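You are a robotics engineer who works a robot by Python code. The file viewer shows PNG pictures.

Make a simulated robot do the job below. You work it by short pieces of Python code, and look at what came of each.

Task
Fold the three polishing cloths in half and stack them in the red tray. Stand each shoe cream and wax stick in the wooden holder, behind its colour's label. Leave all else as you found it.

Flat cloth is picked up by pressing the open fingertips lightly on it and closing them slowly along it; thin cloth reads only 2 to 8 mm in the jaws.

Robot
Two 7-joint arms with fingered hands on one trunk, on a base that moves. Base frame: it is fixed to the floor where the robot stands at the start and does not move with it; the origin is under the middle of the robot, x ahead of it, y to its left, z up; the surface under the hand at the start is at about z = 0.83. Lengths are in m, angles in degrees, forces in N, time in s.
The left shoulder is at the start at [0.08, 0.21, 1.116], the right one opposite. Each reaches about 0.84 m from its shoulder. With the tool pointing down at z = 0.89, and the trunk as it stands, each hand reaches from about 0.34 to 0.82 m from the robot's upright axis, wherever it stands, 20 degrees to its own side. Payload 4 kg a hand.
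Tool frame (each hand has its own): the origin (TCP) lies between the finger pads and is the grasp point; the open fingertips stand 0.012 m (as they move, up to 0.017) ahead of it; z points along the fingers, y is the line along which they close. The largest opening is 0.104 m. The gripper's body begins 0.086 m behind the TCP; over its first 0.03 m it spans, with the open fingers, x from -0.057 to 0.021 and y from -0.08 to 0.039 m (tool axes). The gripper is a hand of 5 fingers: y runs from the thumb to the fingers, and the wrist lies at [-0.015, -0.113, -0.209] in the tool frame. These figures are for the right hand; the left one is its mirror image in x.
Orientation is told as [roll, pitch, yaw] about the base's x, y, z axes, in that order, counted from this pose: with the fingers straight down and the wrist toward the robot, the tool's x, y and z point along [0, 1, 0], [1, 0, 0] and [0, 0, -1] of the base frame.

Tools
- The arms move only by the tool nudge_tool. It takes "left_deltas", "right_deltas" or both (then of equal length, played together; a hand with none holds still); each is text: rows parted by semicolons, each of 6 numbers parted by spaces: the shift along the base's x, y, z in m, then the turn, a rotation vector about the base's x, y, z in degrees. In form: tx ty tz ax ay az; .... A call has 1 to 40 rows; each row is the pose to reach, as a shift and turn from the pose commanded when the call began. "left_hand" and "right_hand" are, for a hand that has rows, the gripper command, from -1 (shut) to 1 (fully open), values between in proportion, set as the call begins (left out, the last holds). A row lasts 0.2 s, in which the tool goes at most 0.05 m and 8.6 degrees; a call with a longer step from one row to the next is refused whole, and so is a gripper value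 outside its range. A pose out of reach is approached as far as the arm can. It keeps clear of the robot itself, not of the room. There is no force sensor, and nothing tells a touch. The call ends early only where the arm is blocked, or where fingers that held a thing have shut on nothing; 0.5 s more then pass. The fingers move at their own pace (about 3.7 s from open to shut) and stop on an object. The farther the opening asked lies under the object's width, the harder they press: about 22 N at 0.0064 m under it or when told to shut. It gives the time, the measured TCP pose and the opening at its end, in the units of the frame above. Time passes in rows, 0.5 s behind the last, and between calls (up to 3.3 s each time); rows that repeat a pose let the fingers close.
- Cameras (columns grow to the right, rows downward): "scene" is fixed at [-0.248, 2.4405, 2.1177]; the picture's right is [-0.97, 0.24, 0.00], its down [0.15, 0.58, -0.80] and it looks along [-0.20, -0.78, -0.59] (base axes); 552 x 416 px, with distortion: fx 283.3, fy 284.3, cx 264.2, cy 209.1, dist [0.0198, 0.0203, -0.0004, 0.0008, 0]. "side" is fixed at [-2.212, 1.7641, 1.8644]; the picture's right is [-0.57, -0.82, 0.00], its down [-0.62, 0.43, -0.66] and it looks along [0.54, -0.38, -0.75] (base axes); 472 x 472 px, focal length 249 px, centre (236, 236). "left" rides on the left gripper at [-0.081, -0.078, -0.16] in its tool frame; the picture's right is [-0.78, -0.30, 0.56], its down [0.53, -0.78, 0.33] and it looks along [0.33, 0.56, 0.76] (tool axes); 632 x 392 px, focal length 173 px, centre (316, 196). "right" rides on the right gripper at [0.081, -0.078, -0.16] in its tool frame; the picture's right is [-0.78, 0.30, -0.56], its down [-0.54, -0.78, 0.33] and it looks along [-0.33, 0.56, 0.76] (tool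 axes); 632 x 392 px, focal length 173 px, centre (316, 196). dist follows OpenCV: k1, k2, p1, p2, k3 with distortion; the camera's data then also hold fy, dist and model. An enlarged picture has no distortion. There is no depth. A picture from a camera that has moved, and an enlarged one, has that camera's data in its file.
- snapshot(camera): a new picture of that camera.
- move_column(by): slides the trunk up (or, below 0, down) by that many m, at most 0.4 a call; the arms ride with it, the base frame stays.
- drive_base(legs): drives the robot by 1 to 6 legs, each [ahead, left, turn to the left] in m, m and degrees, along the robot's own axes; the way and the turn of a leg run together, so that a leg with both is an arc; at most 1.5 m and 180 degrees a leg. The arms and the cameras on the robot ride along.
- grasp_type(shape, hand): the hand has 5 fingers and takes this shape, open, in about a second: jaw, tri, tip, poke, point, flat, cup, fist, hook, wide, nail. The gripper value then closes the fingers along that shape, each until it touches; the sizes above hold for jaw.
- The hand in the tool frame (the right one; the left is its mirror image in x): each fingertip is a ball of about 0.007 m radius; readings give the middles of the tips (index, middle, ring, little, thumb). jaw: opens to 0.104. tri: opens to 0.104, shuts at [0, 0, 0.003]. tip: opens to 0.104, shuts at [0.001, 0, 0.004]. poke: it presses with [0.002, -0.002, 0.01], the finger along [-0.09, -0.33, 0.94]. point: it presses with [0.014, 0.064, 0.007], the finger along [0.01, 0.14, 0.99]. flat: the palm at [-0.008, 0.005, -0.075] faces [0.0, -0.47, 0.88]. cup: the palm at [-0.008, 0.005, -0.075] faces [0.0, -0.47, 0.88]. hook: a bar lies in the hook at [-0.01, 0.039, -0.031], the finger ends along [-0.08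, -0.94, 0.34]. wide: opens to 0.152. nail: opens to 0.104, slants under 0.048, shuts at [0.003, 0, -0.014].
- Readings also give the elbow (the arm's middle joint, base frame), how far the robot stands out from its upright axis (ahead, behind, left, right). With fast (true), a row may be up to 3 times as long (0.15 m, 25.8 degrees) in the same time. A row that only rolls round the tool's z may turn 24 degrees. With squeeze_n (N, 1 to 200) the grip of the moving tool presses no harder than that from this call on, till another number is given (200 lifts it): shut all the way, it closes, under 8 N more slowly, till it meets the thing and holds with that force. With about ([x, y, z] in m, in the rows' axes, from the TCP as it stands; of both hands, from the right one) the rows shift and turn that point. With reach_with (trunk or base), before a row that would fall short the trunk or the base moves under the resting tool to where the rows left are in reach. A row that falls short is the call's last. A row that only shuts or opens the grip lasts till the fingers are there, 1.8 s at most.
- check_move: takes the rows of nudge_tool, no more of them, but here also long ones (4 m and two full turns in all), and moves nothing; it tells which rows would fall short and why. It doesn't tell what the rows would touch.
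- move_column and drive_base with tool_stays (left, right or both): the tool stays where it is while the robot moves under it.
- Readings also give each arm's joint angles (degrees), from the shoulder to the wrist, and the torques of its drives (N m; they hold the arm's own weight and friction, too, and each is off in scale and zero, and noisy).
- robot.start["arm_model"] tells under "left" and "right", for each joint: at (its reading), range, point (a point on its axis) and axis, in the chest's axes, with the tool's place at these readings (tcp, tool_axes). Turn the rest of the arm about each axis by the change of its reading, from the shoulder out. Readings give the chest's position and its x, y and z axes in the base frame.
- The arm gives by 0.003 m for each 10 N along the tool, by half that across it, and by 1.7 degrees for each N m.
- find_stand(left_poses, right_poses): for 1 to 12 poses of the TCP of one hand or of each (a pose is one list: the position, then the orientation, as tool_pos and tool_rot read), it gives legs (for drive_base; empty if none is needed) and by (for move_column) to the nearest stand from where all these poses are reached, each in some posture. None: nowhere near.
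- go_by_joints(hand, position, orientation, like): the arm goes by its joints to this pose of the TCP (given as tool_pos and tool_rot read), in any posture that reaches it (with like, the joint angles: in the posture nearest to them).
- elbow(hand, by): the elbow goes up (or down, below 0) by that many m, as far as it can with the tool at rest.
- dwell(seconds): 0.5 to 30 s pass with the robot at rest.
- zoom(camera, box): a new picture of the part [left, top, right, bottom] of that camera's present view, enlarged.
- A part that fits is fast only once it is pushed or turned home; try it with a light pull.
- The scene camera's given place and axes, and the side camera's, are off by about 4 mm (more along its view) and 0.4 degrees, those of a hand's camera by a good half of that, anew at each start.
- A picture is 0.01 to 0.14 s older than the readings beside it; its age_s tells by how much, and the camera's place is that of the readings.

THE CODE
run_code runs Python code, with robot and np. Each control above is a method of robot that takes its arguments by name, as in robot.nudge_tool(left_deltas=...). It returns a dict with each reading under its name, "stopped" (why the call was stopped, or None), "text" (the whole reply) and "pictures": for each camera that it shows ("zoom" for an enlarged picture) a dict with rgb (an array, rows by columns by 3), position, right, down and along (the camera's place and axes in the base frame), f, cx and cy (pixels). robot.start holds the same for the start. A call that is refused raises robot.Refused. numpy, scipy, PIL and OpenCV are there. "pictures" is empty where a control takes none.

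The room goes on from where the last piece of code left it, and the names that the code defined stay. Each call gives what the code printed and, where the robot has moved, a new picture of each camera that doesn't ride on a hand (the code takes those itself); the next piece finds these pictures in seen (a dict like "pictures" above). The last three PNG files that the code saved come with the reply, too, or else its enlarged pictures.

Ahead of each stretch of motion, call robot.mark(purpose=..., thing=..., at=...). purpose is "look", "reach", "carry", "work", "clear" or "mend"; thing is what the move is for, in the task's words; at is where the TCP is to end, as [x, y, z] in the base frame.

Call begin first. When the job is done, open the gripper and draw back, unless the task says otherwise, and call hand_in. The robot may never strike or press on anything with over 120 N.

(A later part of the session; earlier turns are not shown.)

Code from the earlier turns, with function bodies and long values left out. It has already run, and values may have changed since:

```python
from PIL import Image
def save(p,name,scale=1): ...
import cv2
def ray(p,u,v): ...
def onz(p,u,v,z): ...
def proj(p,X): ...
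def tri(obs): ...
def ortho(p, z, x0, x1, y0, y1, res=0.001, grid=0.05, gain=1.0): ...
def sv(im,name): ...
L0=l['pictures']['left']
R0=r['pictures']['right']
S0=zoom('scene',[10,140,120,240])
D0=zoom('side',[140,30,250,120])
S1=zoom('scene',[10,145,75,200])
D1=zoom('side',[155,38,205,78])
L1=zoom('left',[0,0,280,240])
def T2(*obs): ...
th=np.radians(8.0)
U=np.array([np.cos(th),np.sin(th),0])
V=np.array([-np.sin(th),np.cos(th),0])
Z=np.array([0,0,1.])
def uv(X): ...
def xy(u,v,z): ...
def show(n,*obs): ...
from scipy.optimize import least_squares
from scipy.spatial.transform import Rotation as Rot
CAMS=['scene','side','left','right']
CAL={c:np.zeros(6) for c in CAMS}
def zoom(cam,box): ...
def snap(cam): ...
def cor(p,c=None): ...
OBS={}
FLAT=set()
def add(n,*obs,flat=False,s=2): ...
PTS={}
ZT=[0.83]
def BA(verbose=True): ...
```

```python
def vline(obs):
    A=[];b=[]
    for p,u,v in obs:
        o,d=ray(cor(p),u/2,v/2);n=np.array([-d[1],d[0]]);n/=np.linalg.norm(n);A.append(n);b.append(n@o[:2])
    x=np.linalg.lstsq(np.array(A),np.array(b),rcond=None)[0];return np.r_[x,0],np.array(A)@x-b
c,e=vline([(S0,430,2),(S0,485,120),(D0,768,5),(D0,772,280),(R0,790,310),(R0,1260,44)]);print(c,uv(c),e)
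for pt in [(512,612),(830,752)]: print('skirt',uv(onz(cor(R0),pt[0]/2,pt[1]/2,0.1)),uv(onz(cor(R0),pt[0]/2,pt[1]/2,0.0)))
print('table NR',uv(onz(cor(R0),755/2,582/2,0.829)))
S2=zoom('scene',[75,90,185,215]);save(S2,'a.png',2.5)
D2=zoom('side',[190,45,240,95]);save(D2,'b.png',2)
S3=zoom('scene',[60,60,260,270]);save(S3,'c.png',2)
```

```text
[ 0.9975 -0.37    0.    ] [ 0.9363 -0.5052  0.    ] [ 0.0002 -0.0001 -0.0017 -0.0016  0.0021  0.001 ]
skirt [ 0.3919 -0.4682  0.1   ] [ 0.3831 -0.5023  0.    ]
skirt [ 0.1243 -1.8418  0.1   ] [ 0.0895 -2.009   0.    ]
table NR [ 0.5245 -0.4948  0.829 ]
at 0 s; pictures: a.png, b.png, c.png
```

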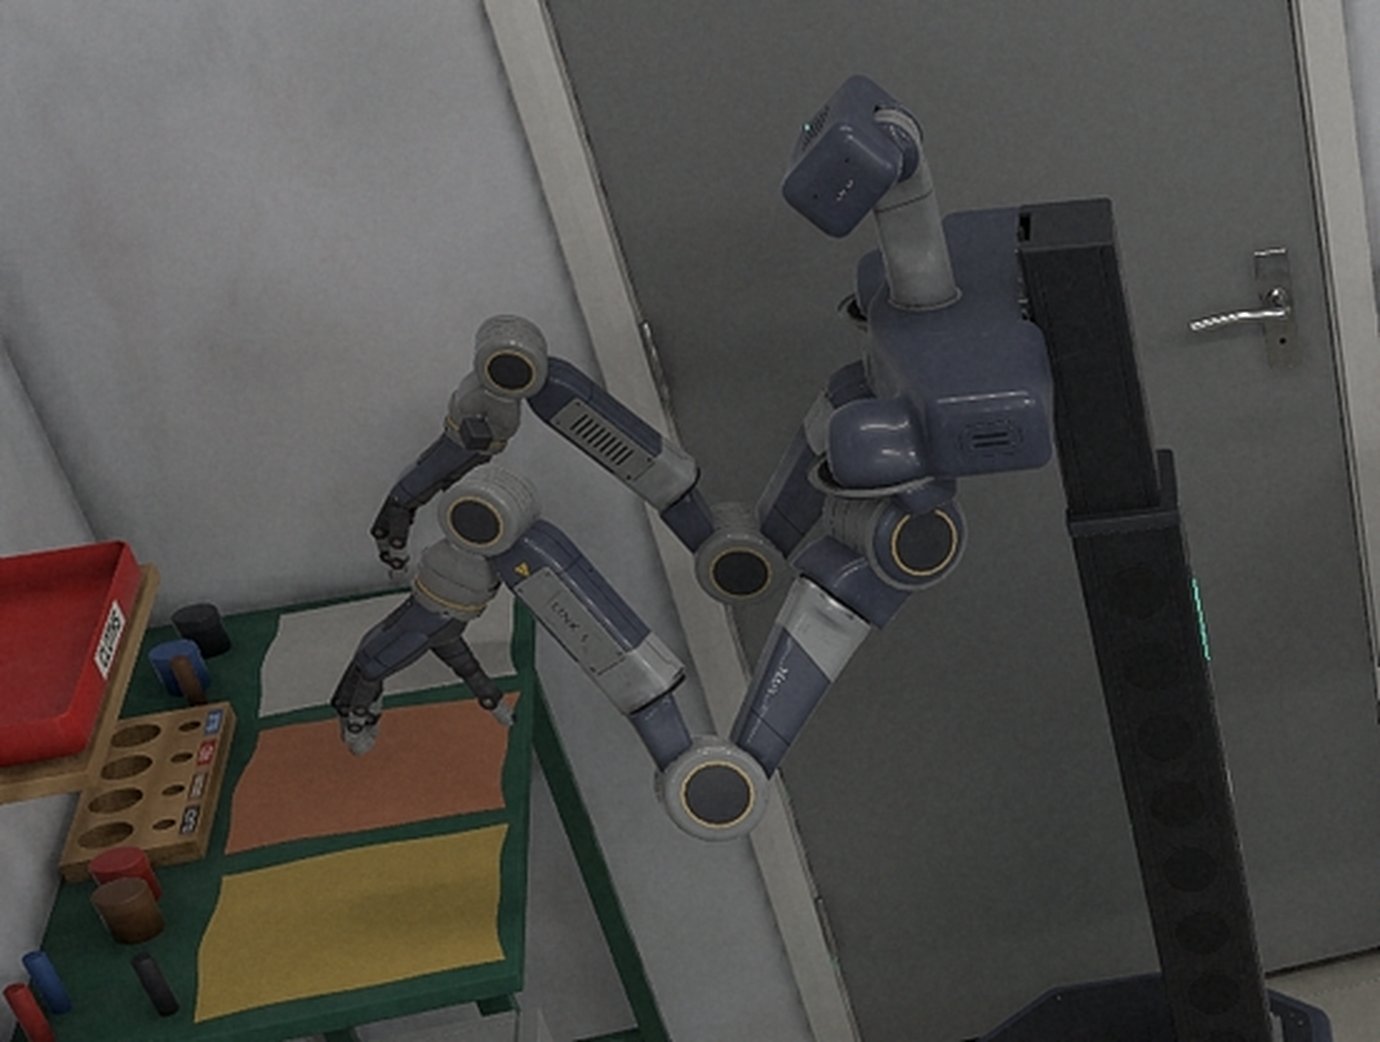

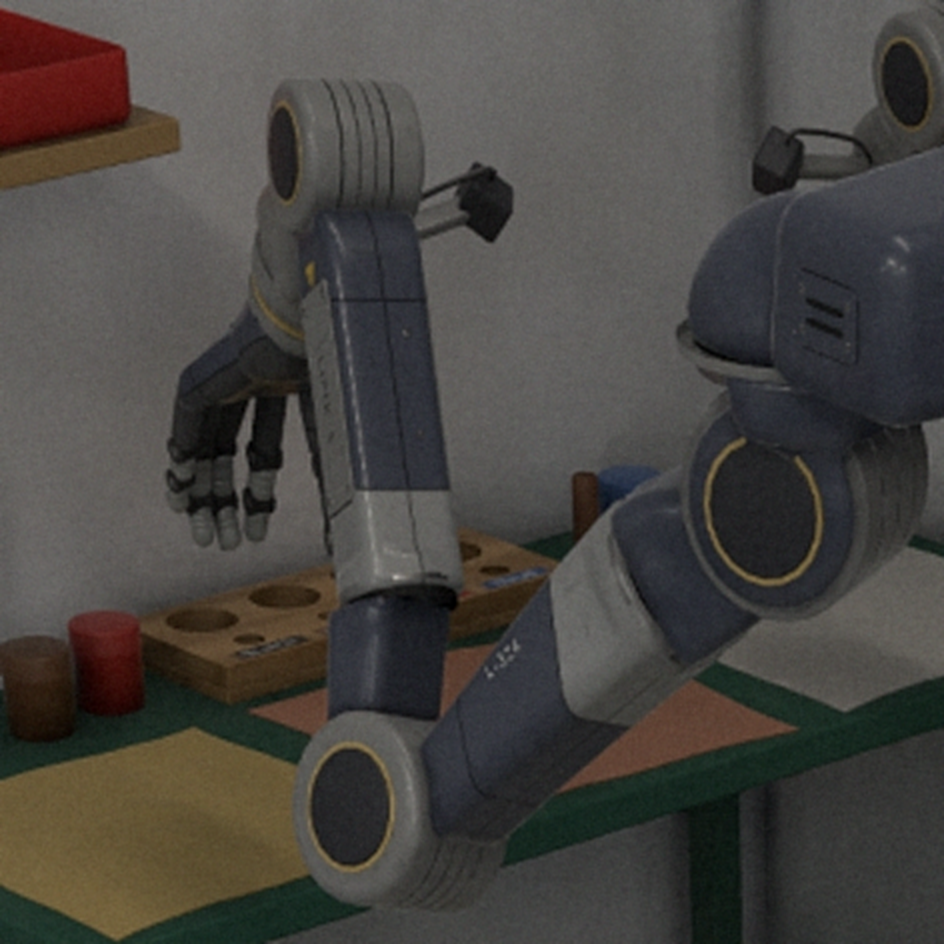

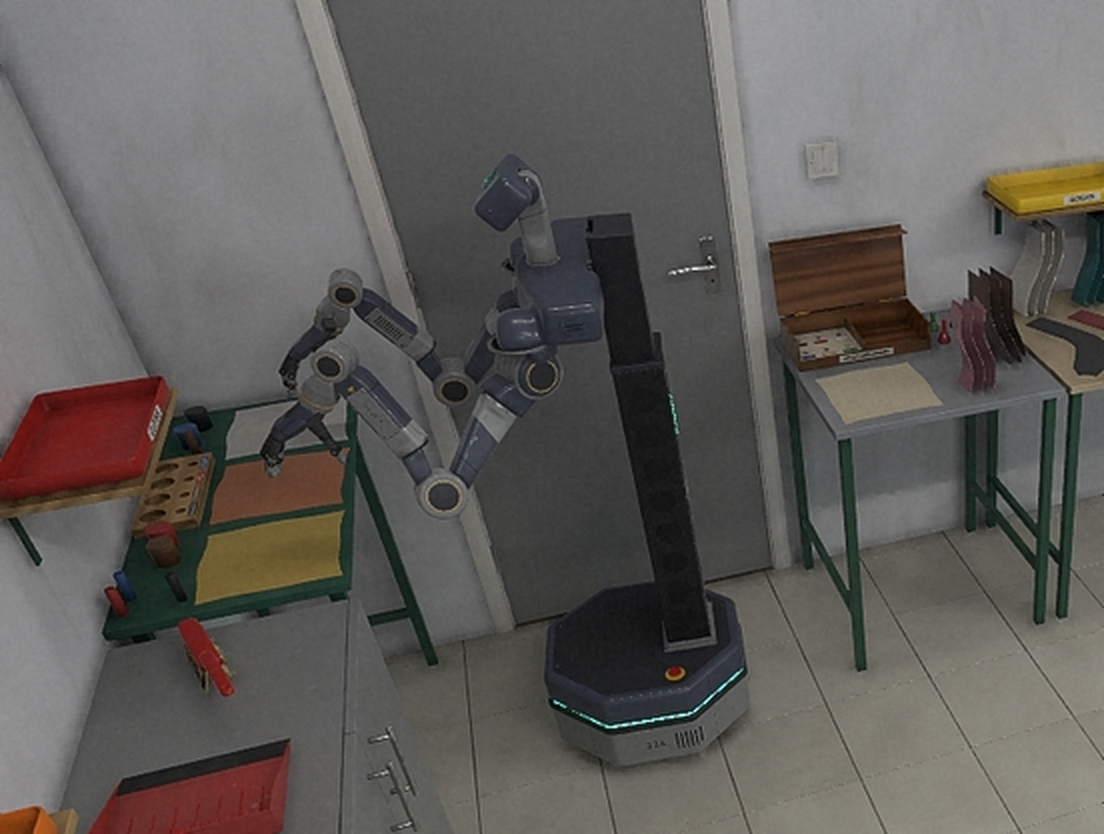

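```python
R00=np.array([[0,1,0],[1,0,0],[0,0,-1.]]).T
def Rrpy(rpy): return Rot.from_euler('xyz',rpy,degrees=True).as_matrix()@R00
def rpy(R): return Rot.from_matrix(R@R00.T).as_euler('xyz',degrees=True)
def ori(tilt=0,yaw=0,roll=0):
    # in the table frame: tilt>0 -> fingers point forward; yaw relative to the table
    return Rot.from_euler('z',8+yaw,degrees=True).as_matrix()@Rot.from_euler('y',-tilt,degrees=True).as_matrix()@Rot.from_euler('x',roll,degrees=True).as_matrix()@R00
ST=dict(robot.start)
CMD={}
def sync(hands=('left','right')):
    for h in hands: CMD[h]=(np.array(ST[h+'_tool_pos'],float),Rrpy(ST[h+'_tool_rot']))
sync()
def upd(r):
    ST.update({k:v for k,v in r.items() if k!='pictures'}); return r
def status(hands=('left','right'),tips=False):
    print('t',ST['t'],'stopped',ST['stopped'],'base',ST['robot x, y, heading'],'uv',uv([*ST['robot x, y, heading'][:2],0])[:2],'chest z',ST['chest position'][2],'out',ST['stands out'])
    for h in hands:
        p=np.array(ST[h+'_tool_pos'])
        print(' ',h,'uvz',uv(p),'cmd',uv(CMD[h][0]),'rot',ST[h+'_tool_rot'],'gap',ST[h+'_finger_gap'],'elbow',uv(ST[h+'_elbow']),'q',ST[h+'_joint angles'])
        if tips:
            R=Rrpy(ST[h+'_tool_rot']);print('    tips',ST[h+'_fingertips']);print('    tip low z',np.array([(p+R@np.array(t))[2]-0.007 for t in ST[h+'_fingertips']]),'tq',ST[h+'_joint torques'])
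from scipy.interpolate import PchipInterpolator
def path(way,step=0.035,ang=6.0,ease=True,n=None):
    """way: {hand:[(pos,R),...]} equal lengths; smooth path through the waypoints from the commanded pose"""
    hs=list(way);m=len(way[hs[0]])
    K={h:np.array([np.zeros(6)]+[np.r_[p-CMD[h][0],Rot.from_matrix(R@CMD[h][1].T).as_rotvec(degrees=True)] for p,R in way[h]]) for h in hs}
    st=np.broadcast_to(step,(m,))
    seg=np.array([max(max(np.linalg.norm(K[h][i+1,:3]-K[h][i,:3])/st[i],np.linalg.norm(K[h][i+1,3:]-K[h][i,3:])/ang,1e-3) for h in hs) for i in range(m)])
    s=np.r_[0,np.cumsum(seg)]
    N=n or int(np.ceil(s[-1]+(1.5 if ease else 0)))
    while True:
        w=np.ones(N)
        if ease and N>=4: w[0]=0.5;w[-1]=0.35;w[-2]=0.7
        tt=np.cumsum(w)/w.sum()*s[-1]
        rows={h:(PchipInterpolator(s,K[h],axis=0)(tt) if m>1 else np.outer(tt/s[-1],K[h][1])) for h in hs}
        ok=True
        for h in hs:
            a=np.vstack([np.zeros(6),rows[h]]);rr=Rot.from_rotvec(a[:,3:],degrees=True)
            if np.linalg.norm(np.diff(a[:,:3],axis=0),axis=1).max()>0.049 or np.degrees((rr[1:]*rr[:-1].inv()).magnitude()).max()>8.4: ok=False
        if ok: return rows
        N+=1
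def txt(a): return '; '.join(' '.join('%.5f'%x for x in r) for r in a)
def check(rows):
    r=robot.check_move(**{h+'_deltas':txt(a) for h,a in rows.items()});print(r['text']);return r
def gv(g): return float(np.clip(2*g/0.104-1,-1,1))
def play(rows,grip=None,**kw):
    a={h+'_deltas':txt(x) for h,x in rows.items()}
    for h,g in (grip or {}).items(): a[h+'_hand']=gv(g)
    r=upd(robot.nudge_tool(**a,**kw))
    for h,x in rows.items():
        CMD[h]=(CMD[h][0]+x[-1,:3],Rot.from_rotvec(x[-1,3:],degrees=True).as_matrix()@CMD[h][1])
    if r['stopped'] or 'short' in r['text']: print('!!',r['text'][:600])
    return r
print(ori(25)[:,2],uv(ori(25)[:,2]))
vc=-0.0555
for half in (0.105,0.095,0.085):
    print(half)
    check(path({'left':[(xy(0.661,vc+half,0.87),ori()),(xy(0.661,vc+half,0.84),ori())],'right':[(xy(0.661,vc-half,0.87),ori()),(xy(0.661,vc-half,0.84),ori())]}))
```

```text
[ 0.4185  0.0588 -0.9063] [ 0.4226  0.     -0.9063]
0.105
every row is in reach
left fingertips at the last pose, as now bent (base frame): [[0.705, 0.143, 0.838], [0.703, 0.159, 0.837], [0.702, 0.176, 0.841], [0.697, 0.191, 0.86], [0.588, 0.132, 0.839]]
right fingertips at the last pose, as now bent (base frame): [[0.732, -0.053, 0.838], [0.736, -0.07, 0.837], [0.738, -0.087, 0.841], [0.738, -0.102, 0.86], [0.617, -0.076, 0.839]]
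0.095
every row is in reach
left fingertips at the last pose, as now bent (base frame): [[0.706, 0.133, 0.838], [0.705, 0.15, 0.837], [0.703, 0.167, 0.841], [0.698, 0.181, 0.86], [0.59, 0.122, 0.839]]
right fingertips at the last pose, as now bent (base frame): [[0.731, -0.044, 0.838], [0.734, -0.06, 0.837], [0.737, -0.077, 0.841], [0.737, -0.092, 0.86], [0.616, -0.066, 0.839]]
0.085
every row is in reach
left fingertips at the last pose, as now bent (base frame): [[0.708, 0.123, 0.838], [0.706, 0.14, 0.837], [0.705, 0.157, 0.841], [0.7, 0.171, 0.86], [0.591, 0.112, 0.839]]
right fingertips at the last pose, as now bent (base frame): [[0.73, -0.034, 0.838], [0.733, -0.05, 0.837], [0.735, -0.067, 0.841], [0.735, -0.082, 0.86], [0.615, -0.056, 0.839]]
at 0 s; pictures: scene, side
```

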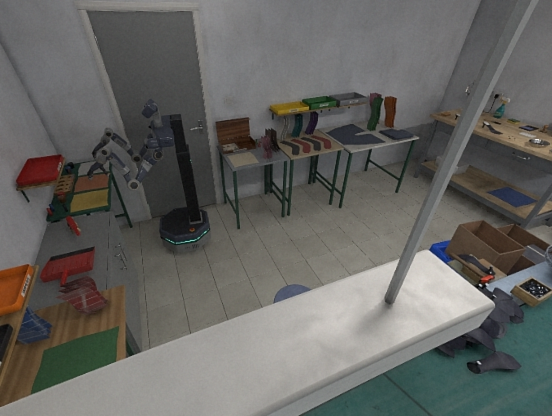

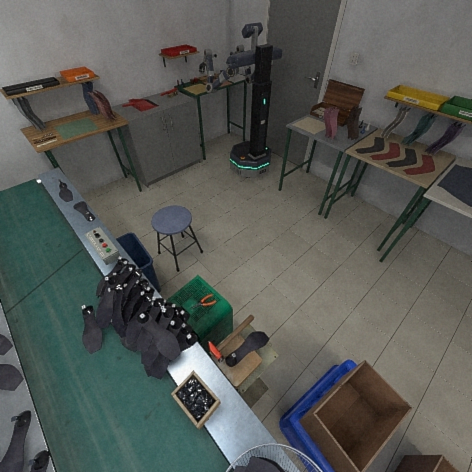

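```python
Rl=Rrpy(ST['left_tool_rot']);pl=np.array(ST['left_tool_pos'])
Rr=Rrpy(ST['right_tool_rot']);pr=np.array(ST['right_tool_pos'])
im=np.array(Image.fromarray(D2['rgb']).resize((944,944),Image.LANCZOS))
for x in (-0.06,-0.081,-0.1,-0.11,-0.12):
    q=proj(cor(D2),pl+Rl@np.array([x,-0.078,-0.16]))*2;cv2.circle(im,tuple(int(a) for a in q),2,(0,255,0),-1)
    q=proj(cor(D2),pr+Rr@np.array([-x,-0.078,-0.16]))*2;cv2.circle(im,tuple(int(a) for a in q),2,(0,255,0),-1)
for t in ST['left_fingertips']:
    q=proj(cor(D2),pl+Rl@np.array(t))*2;cv2.circle(im,tuple(int(a) for a in q),2,(255,0,0),-1)
sv(np.clip(im*1.6,0,255).astype(np.uint8),'a.png')
# hand profile in the tool's y-z plane from the scene camera
S4=zoom('scene',[95,130,150,185])
def planeview(p,o,ex,ey,w,h,res,gain=1.5,grid=0.02):
    a=np.arange(w[0],w[1],res);b=np.arange(h[0],h[1],res);B,A=np.meshgrid(b,a,indexing='ij')
    P=o+A[...,None]*ex+B[...,None]*ey
    q=(proj(cor(p),P)-0.5).astype(np.float32)
    im=np.clip(cv2.remap(p['rgb'],q[...,0],q[...,1],cv2.INTER_CUBIC)*gain,0,255).astype(np.uint8);ov=im.copy()
    if grid:
        gs=[(0,x,int(round((x-w[0])/res))) for x in np.arange(np.ceil(w[0]/grid)*grid,w[1],grid)]+[(1,x,int(round((x-h[0])/res))) for x in np.arange(np.ceil(h[0]/grid)*grid,h[1],grid)]
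        for k,x,c in gs: cv2.line(ov,*(((c,0),(c,im.shape[0])) if k==0 else ((0,c),(im.shape[1],c))),(255,255,255),1)
        im=cv2.addWeighted(im,0.8,ov,0.2,0)
        for k,x,c in gs: cv2.putText(im,'%.2f'%x,(c+1,10) if k==0 else (0,c-2),0,0.35,(0,255,255),1)
    return im
sv(planeview(S4,pl,-Rl[:,1],Rl[:,2],(-0.12,0.2),(-0.28,0.04),0.0004),'b.png')
def top(p,z,u0,u1,v0,v1,res=0.0005,gain=1.5,grid=0.02):
    # plan view in the table frame; labels are -v (across) and -u (down)
    return planeview(p,Z*z,-V,-U,(-v1,-v0),(-u1,-u0),res,gain,grid)
sv(np.hstack([top(L0,0.8295,0.5,0.82,-0.22,0.1),top(R0,0.8295,0.5,0.82,-0.22,0.1,gain=2)]),'c.png')
```

```text
at 0 s; pictures: a.png, b.png, c.png
```

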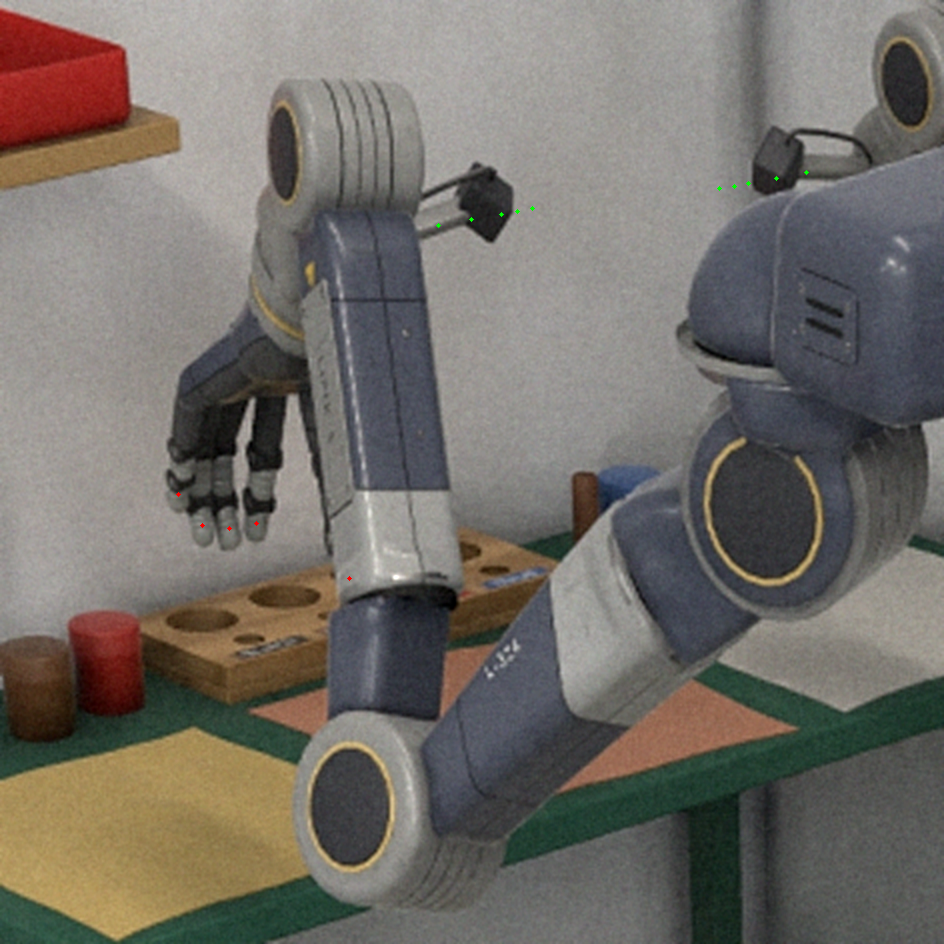

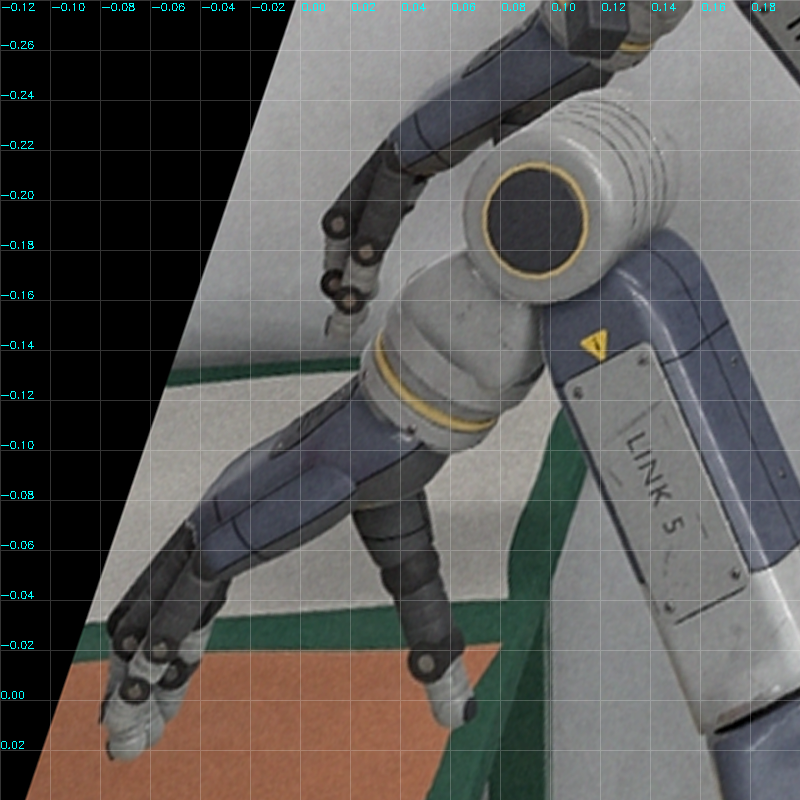

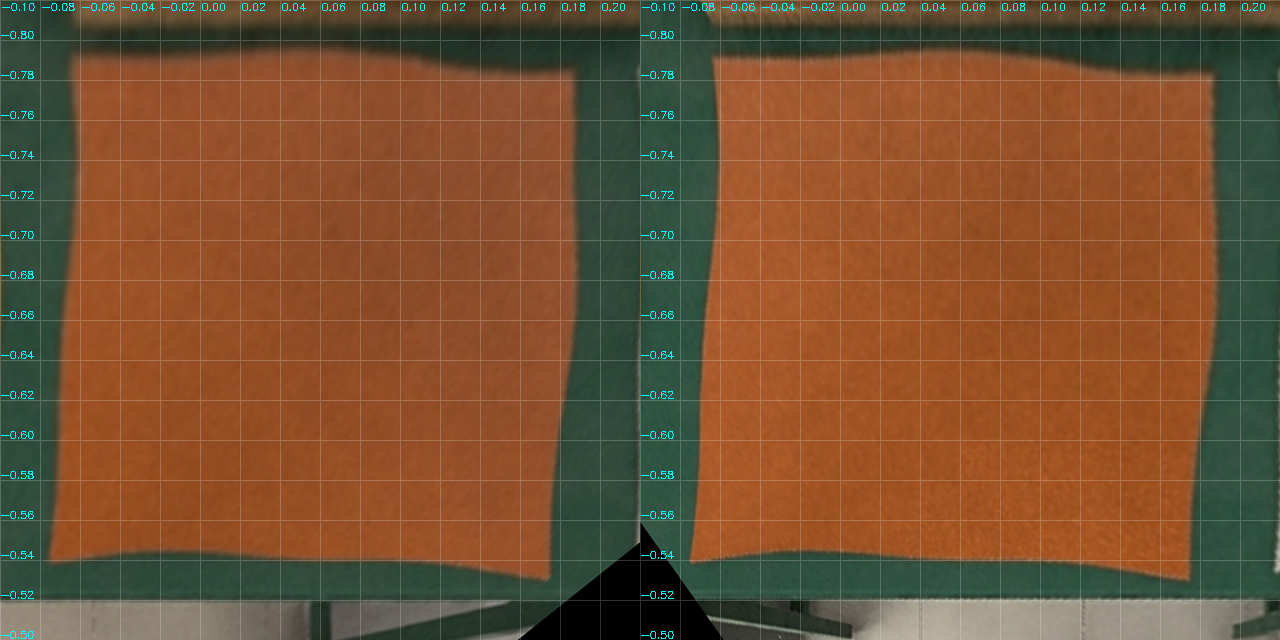

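```python
PL=(0.6665,0.041);PR=(0.6587,-0.159)
RL=ori(0,-2.2-7);RR=ori(0,-2.2+7)
robot.mark(purpose='reach',thing='orange polishing cloth',at=list(map(float,xy(*PL,0.845))))
rows=path({'left':[(xy(*PL,0.86),RL)],'right':[(xy(*PR,0.86),RR)]},step=0.025)
play(rows,{'left':0.058,'right':0.058});status(tips=True)
def both(name='h.png',box=None,gl=1.4,gr=2.0):
    global PLc,PRc
    PLc=snap('left');PRc=snap('right')
    a,b=(PLc,PRc) if box is None else (zoom('left',box),zoom('right',[632-box[2],box[1],632-box[0],box[3]]))
    im=np.hstack([np.clip(a['rgb']*gl,0,255),np.clip(b['rgb']*gr,0,255)]).astype(np.uint8);sv(im,name);return a,b
both('a.png');both('b.png',[190,110,450,330])
```

```text
t 3.4 stopped None base [0.0019, 0.0001, 0.2] uv [ 0.0019 -0.0002] chest z 1.1164 out [0.74, 0.27, 0.33, 0.28]
  left uvz [0.6656 0.0405 0.8606] cmd [0.6665 0.041  0.86  ] rot [-0.2, -0.1, -1.3] gap 0.0579 elbow [0.3359 0.2204 0.922 ] q [11.3, 52.8, -32.9, 71.8, 15.4, -81.7, 20.5]
    tips [[-0.0062, 0.0363, 0.0042], [0.0112, 0.0371, 0.0043], [0.0272, 0.0371, 0.0004], [0.0419, 0.0392, -0.0122], [-0.0002, -0.0366, 0.003]]
    tip low z [0.8495 0.8493 0.8532 0.8657 0.8505] tq [0.42, 12.23, 2.14, 4.36, -0.42, 0.54, 0.05]
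  right uvz [ 0.6573 -0.1596  0.8603] cmd [ 0.6587 -0.159   0.86  ] rot [0.1, 0.0, 12.9] gap 0.0573 elbow [ 0.2818 -0.2153  0.925 ] q [-9.4, 54.1, -5.2, 61.5, 3.8, -78.3, 1.4]
    tips [[0.0066, 0.035, 0.0042], [-0.0107, 0.0358, 0.0053], [-0.0271, 0.0369, -0.0005], [-0.0423, 0.039, -0.0118], [0.0001, -0.0366, 0.0026]]
    tip low z [0.8491 0.848  0.8538 0.865  0.8507] tq [-0.84, 14.91, 0.13, 4.48, -0.09, 0.89, 0.07]
at 3 s; pictures: scene, side, a.png, b.png
```

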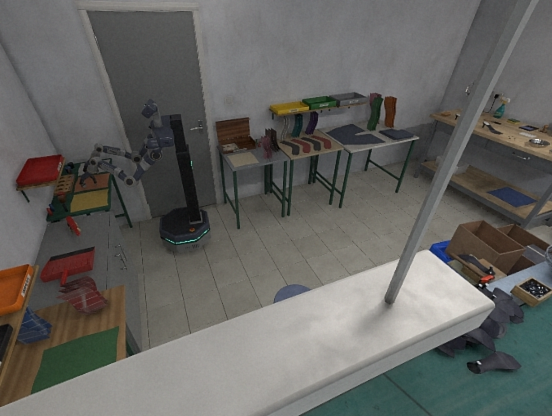

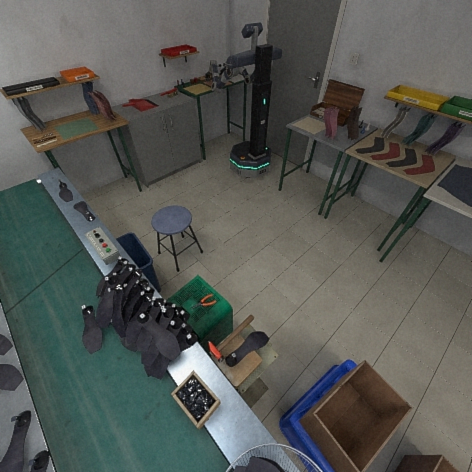

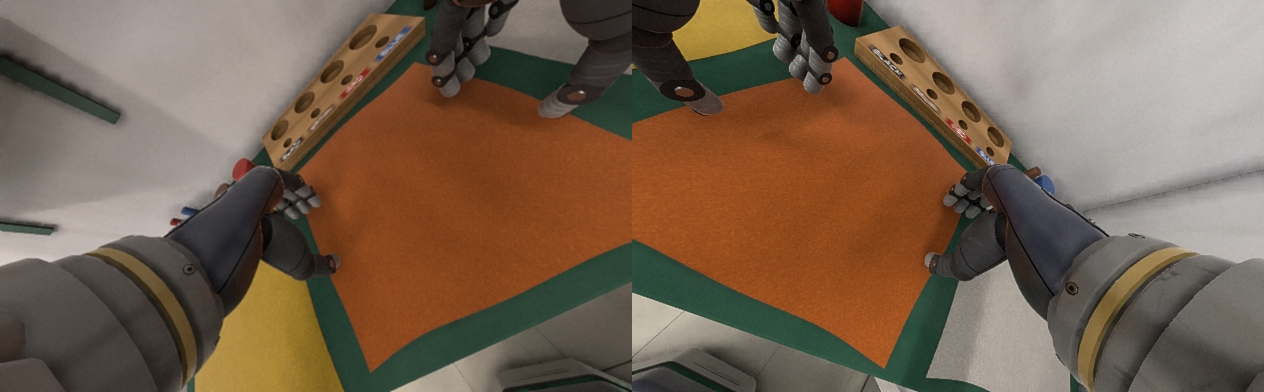

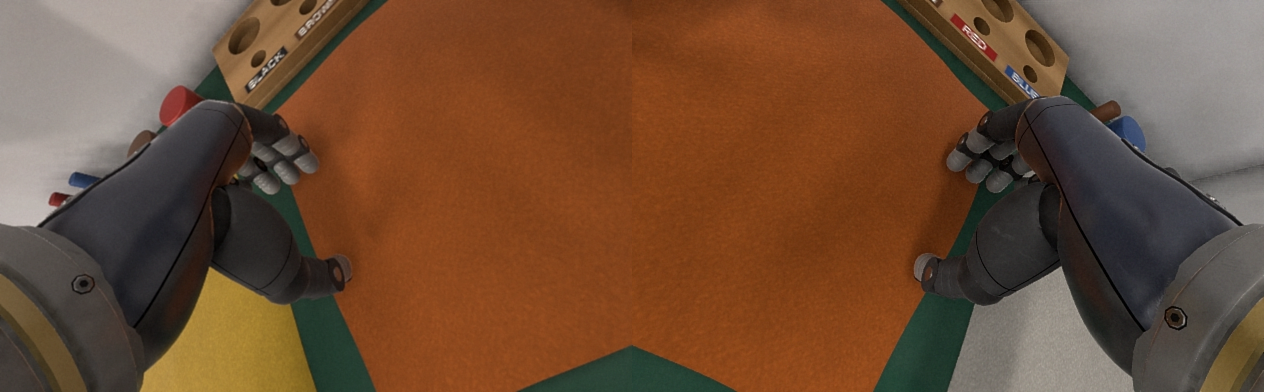

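```python
RL=ori(1.2,-2.2-7);RR=ori(1.2,-2.2+7)
rows=path({'left':[(xy(*PL,0.8385),RL)],'right':[(xy(*PR,0.8385),RR)]},step=0.008)
play(rows);status(tips=True)
both('a.png');both('b.png',[190,110,450,330])
```

```text
t 4.8 stopped None base [0.0019, 0.0001, 0.2] uv [ 0.0019 -0.0002] chest z 1.1166 out [0.74, 0.27, 0.33, 0.28]
  left uvz [0.6648 0.0407 0.8429] cmd [0.6665 0.041  0.8385] rot [-0.2, -1.3, -1.3] gap 0.0576 elbow [0.326  0.2218 0.911 ] q [11.7, 50.0, -33.5, 72.2, 13.9, -78.3, 20.7]
    tips [[-0.0062, 0.0363, 0.0042], [0.0112, 0.0371, 0.0043], [0.0272, 0.0371, 0.0004], [0.0419, 0.0392, -0.0122], [-0.0002, -0.0366, 0.003]]
    tip low z [0.8325 0.8324 0.8362 0.8488 0.8321] tq [0.29, 9.73, 1.33, 2.26, -0.21, 0.16, -0.11]
  right uvz [ 0.6571 -0.1597  0.8421] cmd [ 0.6587 -0.159   0.8385] rot [0.1, -1.0, 12.9] gap 0.0573 elbow [ 0.2726 -0.216   0.915 ] q [-9.3, 51.6, -5.2, 61.5, 3.7, -74.9, 1.3]
    tips [[0.0066, 0.035, 0.0042], [-0.0107, 0.0358, 0.0053], [-0.0271, 0.0369, -0.0005], [-0.0423, 0.039, -0.0118], [0.0003, -0.0358, 0.0028]]
    tip low z [0.8315 0.8304 0.8362 0.8475 0.8317] tq [-0.88, 12.19, -0.15, 2.84, -0.09, 0.48, -0.08]
at 5 s; pictures: scene, side, a.png, b.png
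```

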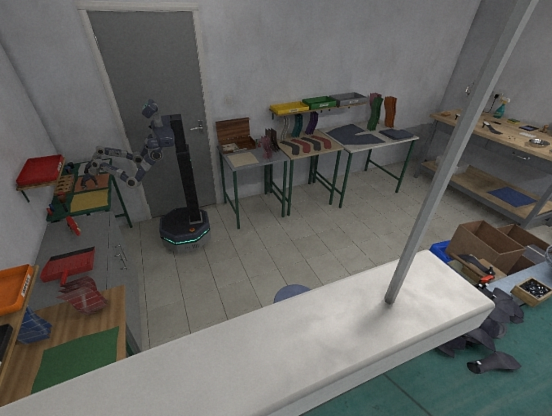

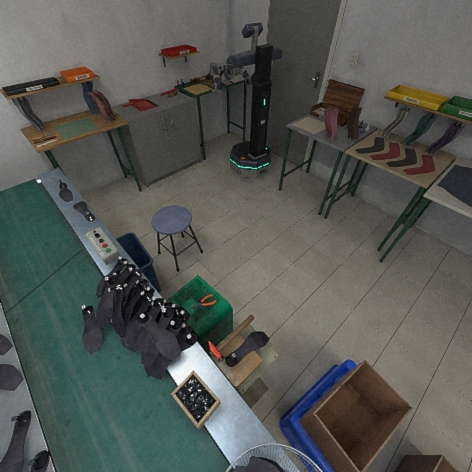

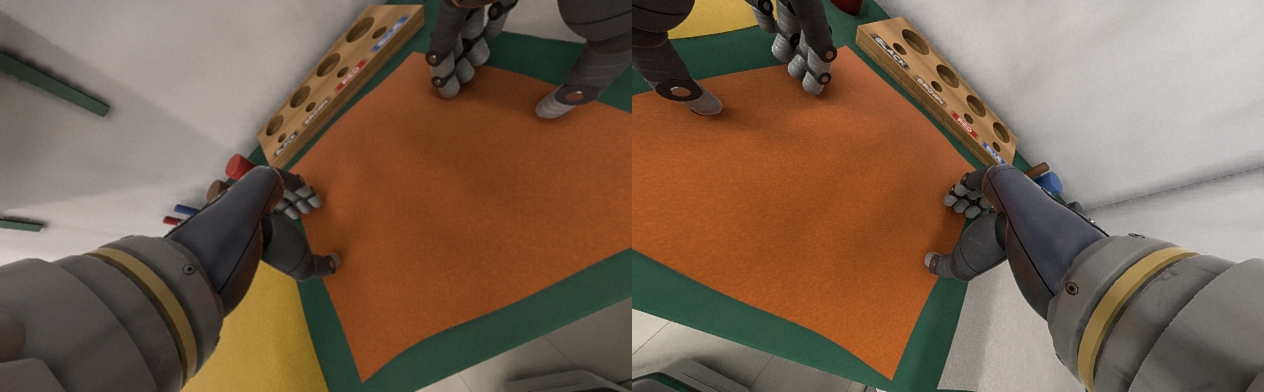

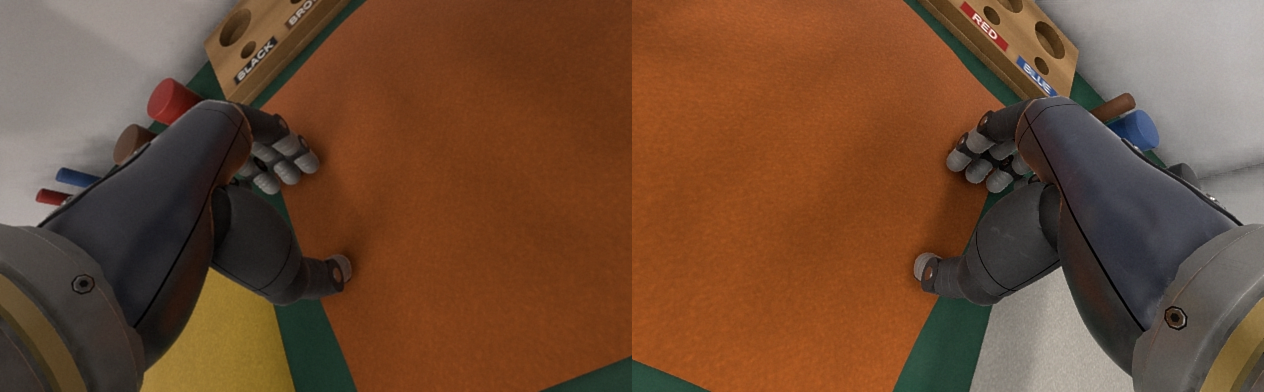

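```python
robot.mark(purpose='work',thing='orange polishing cloth: pinch its middle line to fold it',at=list(map(float,xy(*PL,0.84))))
def hold(n,hs=('left','right')): return {h:np.zeros((n,6)) for h in hs}
play(hold(4),{'left':0,'right':0});status(tips=True)
both('a.png');both('b.png',[190,110,450,330])
save(zoom('scene',[50,160,120,225]),'c.png',1.5)
```

```text
!! t: 8.1
left_tool_pos: [0.6523, 0.133, 0.8436]
left_tool_rot: [-0.2, -1.3, -1.3]
left_finger_gap: 0.0
left_shape: jaw
left_fingertips: [[-0.0062, 0.0023, 0.0039], [0.0115, 0.0004, 0.0039], [0.0269, -0.0007, 0.001], [0.0421, 0.0022, -0.0123], [-0.0003, -0.0092, 0.0034]]
left_joint angles: [11.8, 50.0, -33.5, 72.4, 14.0, -78.4, 20.6]
left_joint torques: [0.49, 10.94, 1.63, 3.0, -0.38, 0.28, -0.02]
left_elbow: [0.292, 0.266, 0.911]
right_tool_pos: [0.6731, -0.0664, 0.8419]
right_tool_rot: [-0.1, -1.2, 12.9]
right_finger_gap: 0.0
right_shape: jaw
right_fingertips: [[0.0062, -0.001, 0.0026], [-0.011
t 8.1 stopped stopped in row 1 (left hand): the held thing left the tool; the commanded pose is now the measured one base [0.0019, 0.0001, 0.2] uv [ 0.0019 -0.0002] chest z 1.1164 out [0.72, 0.27, 0.33, 0.28]
  left uvz [0.6645 0.0409 0.8436] cmd [0.6665 0.041  0.8385] rot [-0.2, -1.3, -1.3] gap 0.0 elbow [0.3262 0.2228 0.911 ] q [11.8, 50.0, -33.5, 72.4, 14.0, -78.4, 20.6]
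    tips [[-0.0062, 0.0023, 0.0039], [0.0115, 0.0004, 0.0039], [0.0269, -0.0007, 0.001], [0.0421, 0.0022, -0.0123], [-0.0003, -0.0092, 0.0034]]
    tip low z [0.8328 0.8327 0.8355 0.8488 0.833 ] tq [0.49, 10.94, 1.63, 3.0, -0.38, 0.28, -0.02]
  right uvz [ 0.6573 -0.1594  0.8419] cmd [ 0.6587 -0.159   0.8385] rot [-0.1, -1.2, 12.9] gap 0.0 elbow [ 0.2726 -0.216   0.914 ] q [-9.3, 51.5, -5.3, 61.7, 3.5, -74.7, 1.4]
    tips [[0.0062, -0.001, 0.0026], [-0.0111, -0.0007, 0.0022], [-0.0276, 0.0, 0.0013], [-0.0429, 0.0003, -0.0114], [0.0004, -0.0107, 0.0029]]
    tip low z [0.8323 0.8327 0.8336 0.8464 0.8318] tq [0.2, 12.53, 0.24, 3.28, -0.2, 0.58, -0.02]
at 9 s; pictures: scene, side, a.png, b.png, c.png
```

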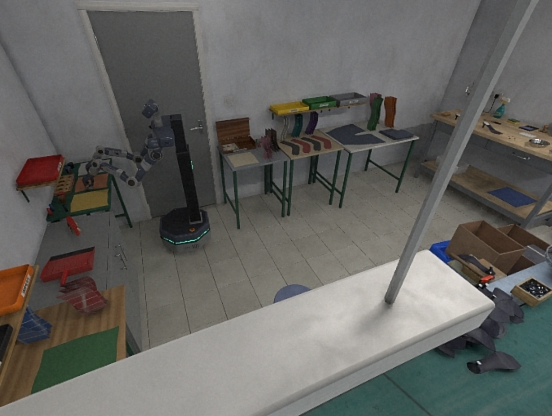

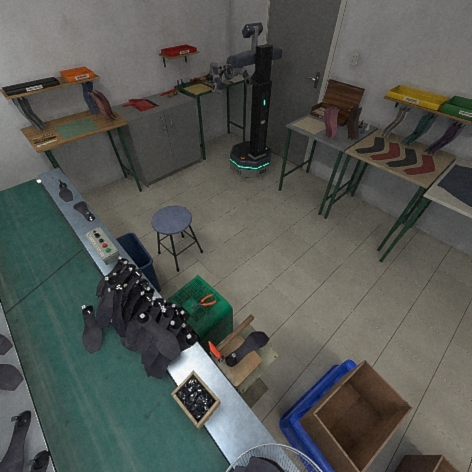

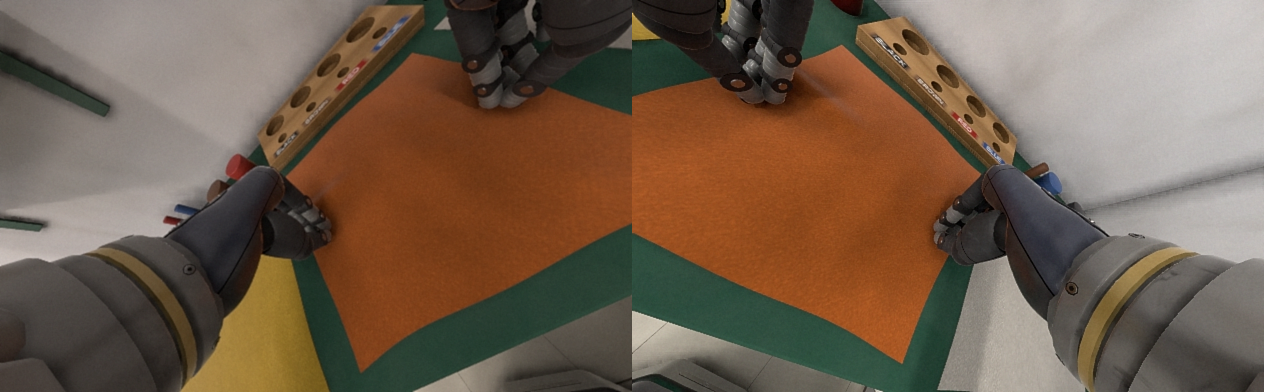

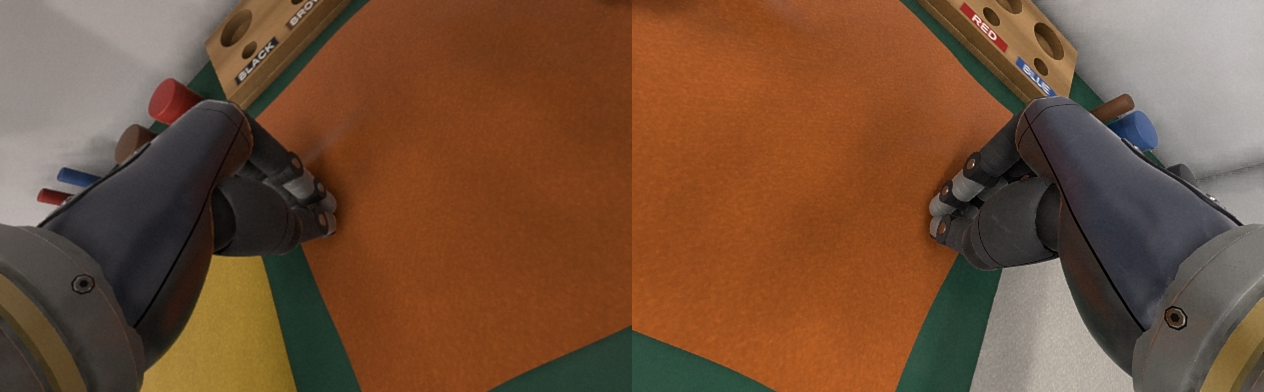

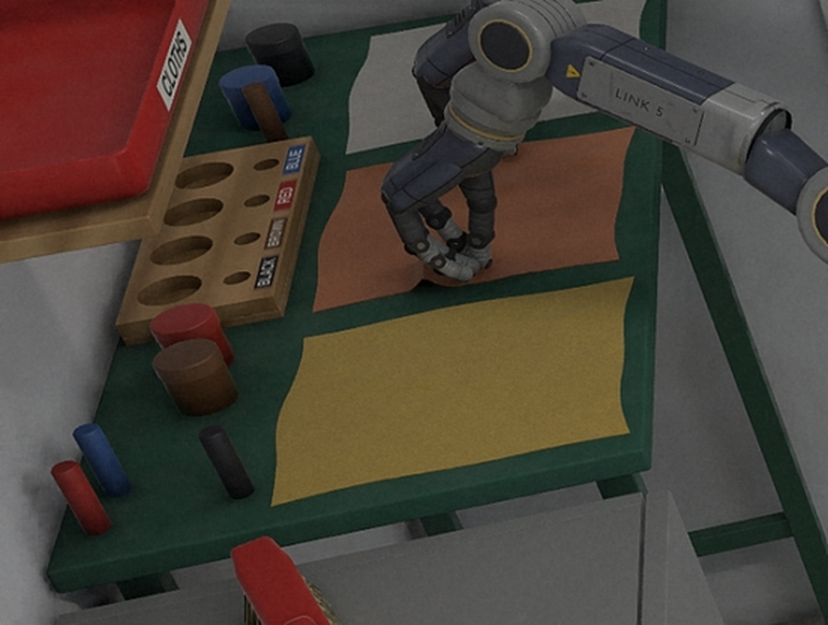

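```python
sync()
sv(np.hstack([top(PLc,0.8295,0.5,0.82,-0.22,0.1),top(PRc,0.8295,0.5,0.82,-0.22,0.1,gain=2)]),'a.png')
p=zoom('scene',[72,175,112,205]);sv(cv2.resize(np.clip(p['rgb']*1.8,0,255).astype(np.uint8),None,fx=2,fy=2,interpolation=cv2.INTER_CUBIC),'b.png')
a=zoom('right',[40,20,240,140]);b=zoom('left',[392,20,592,140])
sv(np.hstack([np.clip(a['rgb']*2.0,0,255),np.clip(b['rgb']*1.5,0,255)]).astype(np.uint8),'c.png')
print(ST['text'])
```

```text
t: 8.1
left_tool_pos: [0.6523, 0.133, 0.8436]
left_tool_rot: [-0.2, -1.3, -1.3]
left_finger_gap: 0.0
left_shape: jaw
left_fingertips: [[-0.0062, 0.0023, 0.0039], [0.0115, 0.0004, 0.0039], [0.0269, -0.0007, 0.001], [0.0421, 0.0022, -0.0123], [-0.0003, -0.0092, 0.0034]]
left_joint angles: [11.8, 50.0, -33.5, 72.4, 14.0, -78.4, 20.6]
left_joint torques: [0.49, 10.94, 1.63, 3.0, -0.38, 0.28, -0.02]
left_elbow: [0.292, 0.266, 0.911]
right_tool_pos: [0.6731, -0.0664, 0.8419]
right_tool_rot: [-0.1, -1.2, 12.9]
right_finger_gap: 0.0
right_shape: jaw
right_fingertips: [[0.0062, -0.001, 0.0026], [-0.0111, -0.0007, 0.0022], [-0.0276, 0.0, 0.0013], [-0.0429, 0.0003, -0.0114], [0.0004, -0.0107, 0.0029]]
right_joint angles: [-9.3, 51.5, -5.3, 61.7, 3.5, -74.7, 1.4]
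right_joint torques: [0.2, 12.53, 0.24, 3.28, -0.2, 0.58, -0.02]
right_elbow: [0.3, -0.176, 0.914]
left joints allow a turn about the tool's z of: [90.0, -90.0]
right joints allow a turn about the tool's z of: [80.0, -70.0]
trunk travel left (down, up): [-0.491, 0.349]
robot x, y, heading: [0.0019, 0.0001, 0.2]
stands out: [0.72, 0.27, 0.33, 0.28]
chest position: [0.0023, 0.0002, 1.1164]
chest axes: [[1.0, 0.0, -0.002], [0.0, 1.0, -0.0002], [0.002, 0.0002, 1.0]]
stopped in row 1 (left hand): the held thing left the tool; the commanded pose is now the measured one
at 11 s; pictures: a.png, b.png, c.png
```

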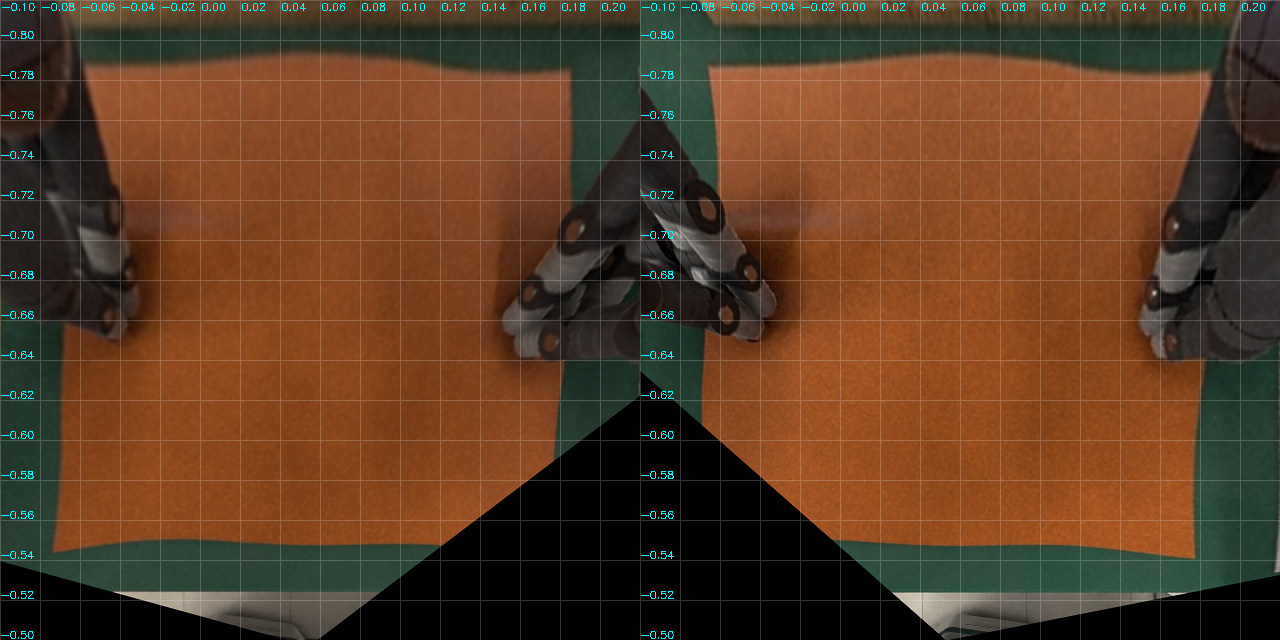

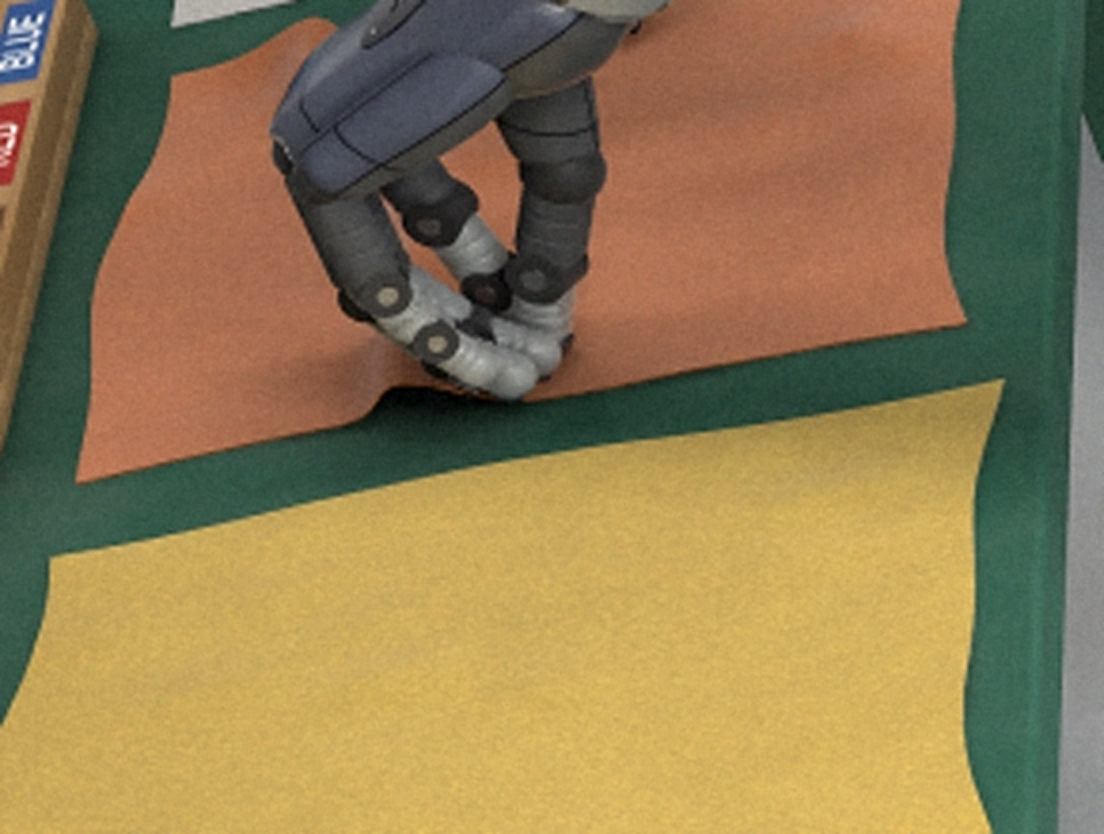

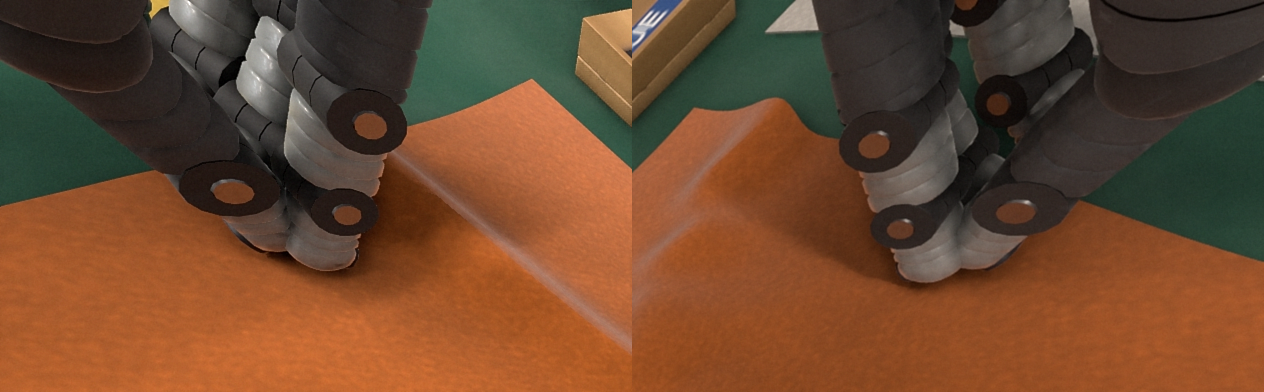

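```python
robot.mark(purpose='mend',thing='orange polishing cloth: pinch again with open fingers',at=list(map(float,xy(*PL,0.84))))
RL=ori(0.9,-2.2-6);RR=ori(0.9,-2.2+6)
PL=(0.6675,0.040);PR=(0.663,-0.158)
rows=path({'left':[(xy(*PL,0.865),RL)],'right':[(xy(*PR,0.865),RR)]},step=0.012,ease=False)
rows={h:np.vstack([a,a[-1:],a[-1:]]) for h,a in rows.items()}
play(rows,{'left':0.104,'right':0.104});status(tips=True)
both('a.png')
sv(np.hstack([top(PLc,0.831,0.5,0.82,-0.22,0.1),top(PRc,0.831,0.5,0.82,-0.22,0.1,gain=2)]),'c.png')
def sz(box,name,cam='scene',gain=1.8,s=2):
    p=zoom(cam,box);sv(cv2.resize(np.clip(p['rgb']*gain,0,255).astype(np.uint8),None,fx=s,fy=s,interpolation=cv2.INTER_CUBIC),name);return p
p=sz([70,168,115,202],'b.png')
```

```text
t 12.4 stopped None base [0.0019, 0.0001, 0.2] uv [ 0.0019 -0.0002] chest z 1.1164 out [0.76, 0.27, 0.33, 0.28]
  left uvz [0.6681 0.0396 0.863 ] cmd [0.6675 0.04   0.865 ] rot [-0.2, -1.1, -0.4] gap 0.0987 elbow [0.3357 0.2194 0.921 ] q [10.9, 52.6, -32.6, 72.2, 14.2, -81.2, 21.4]
    tips [[-0.0055, 0.0587, 0.0032], [0.0108, 0.0589, 0.0046], [0.0279, 0.0598, -0.0002], [0.0439, 0.0566, -0.0189], [-0.0003, -0.0604, 0.0022]]
    tip low z [0.8539 0.8525 0.8573 0.8758 0.8526] tq [0.01, 13.01, 2.28, 4.18, -0.35, 0.56, 0.06]
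  right uvz [ 0.6628 -0.1577  0.8624] cmd [ 0.663 -0.158  0.865] rot [0.0, -0.7, 12.1] gap 0.1017 elbow [ 0.283  -0.2135  0.927 ] q [-9.8, 54.7, -5.2, 60.6, 3.0, -77.3, 2.6]
    tips [[0.006, 0.0587, 0.0035], [-0.0114, 0.0593, 0.0043], [-0.0278, 0.0593, 0.0007], [-0.0429, 0.0546, -0.0178], [0.0005, -0.0582, 0.0015]]
    tip low z [0.8526 0.8518 0.8554 0.8739 0.8532] tq [-0.95, 14.84, -0.03, 5.07, -0.04, 1.1, 0.01]
at 12 s; pictures: scene, side, a.png, c.png, b.png
```

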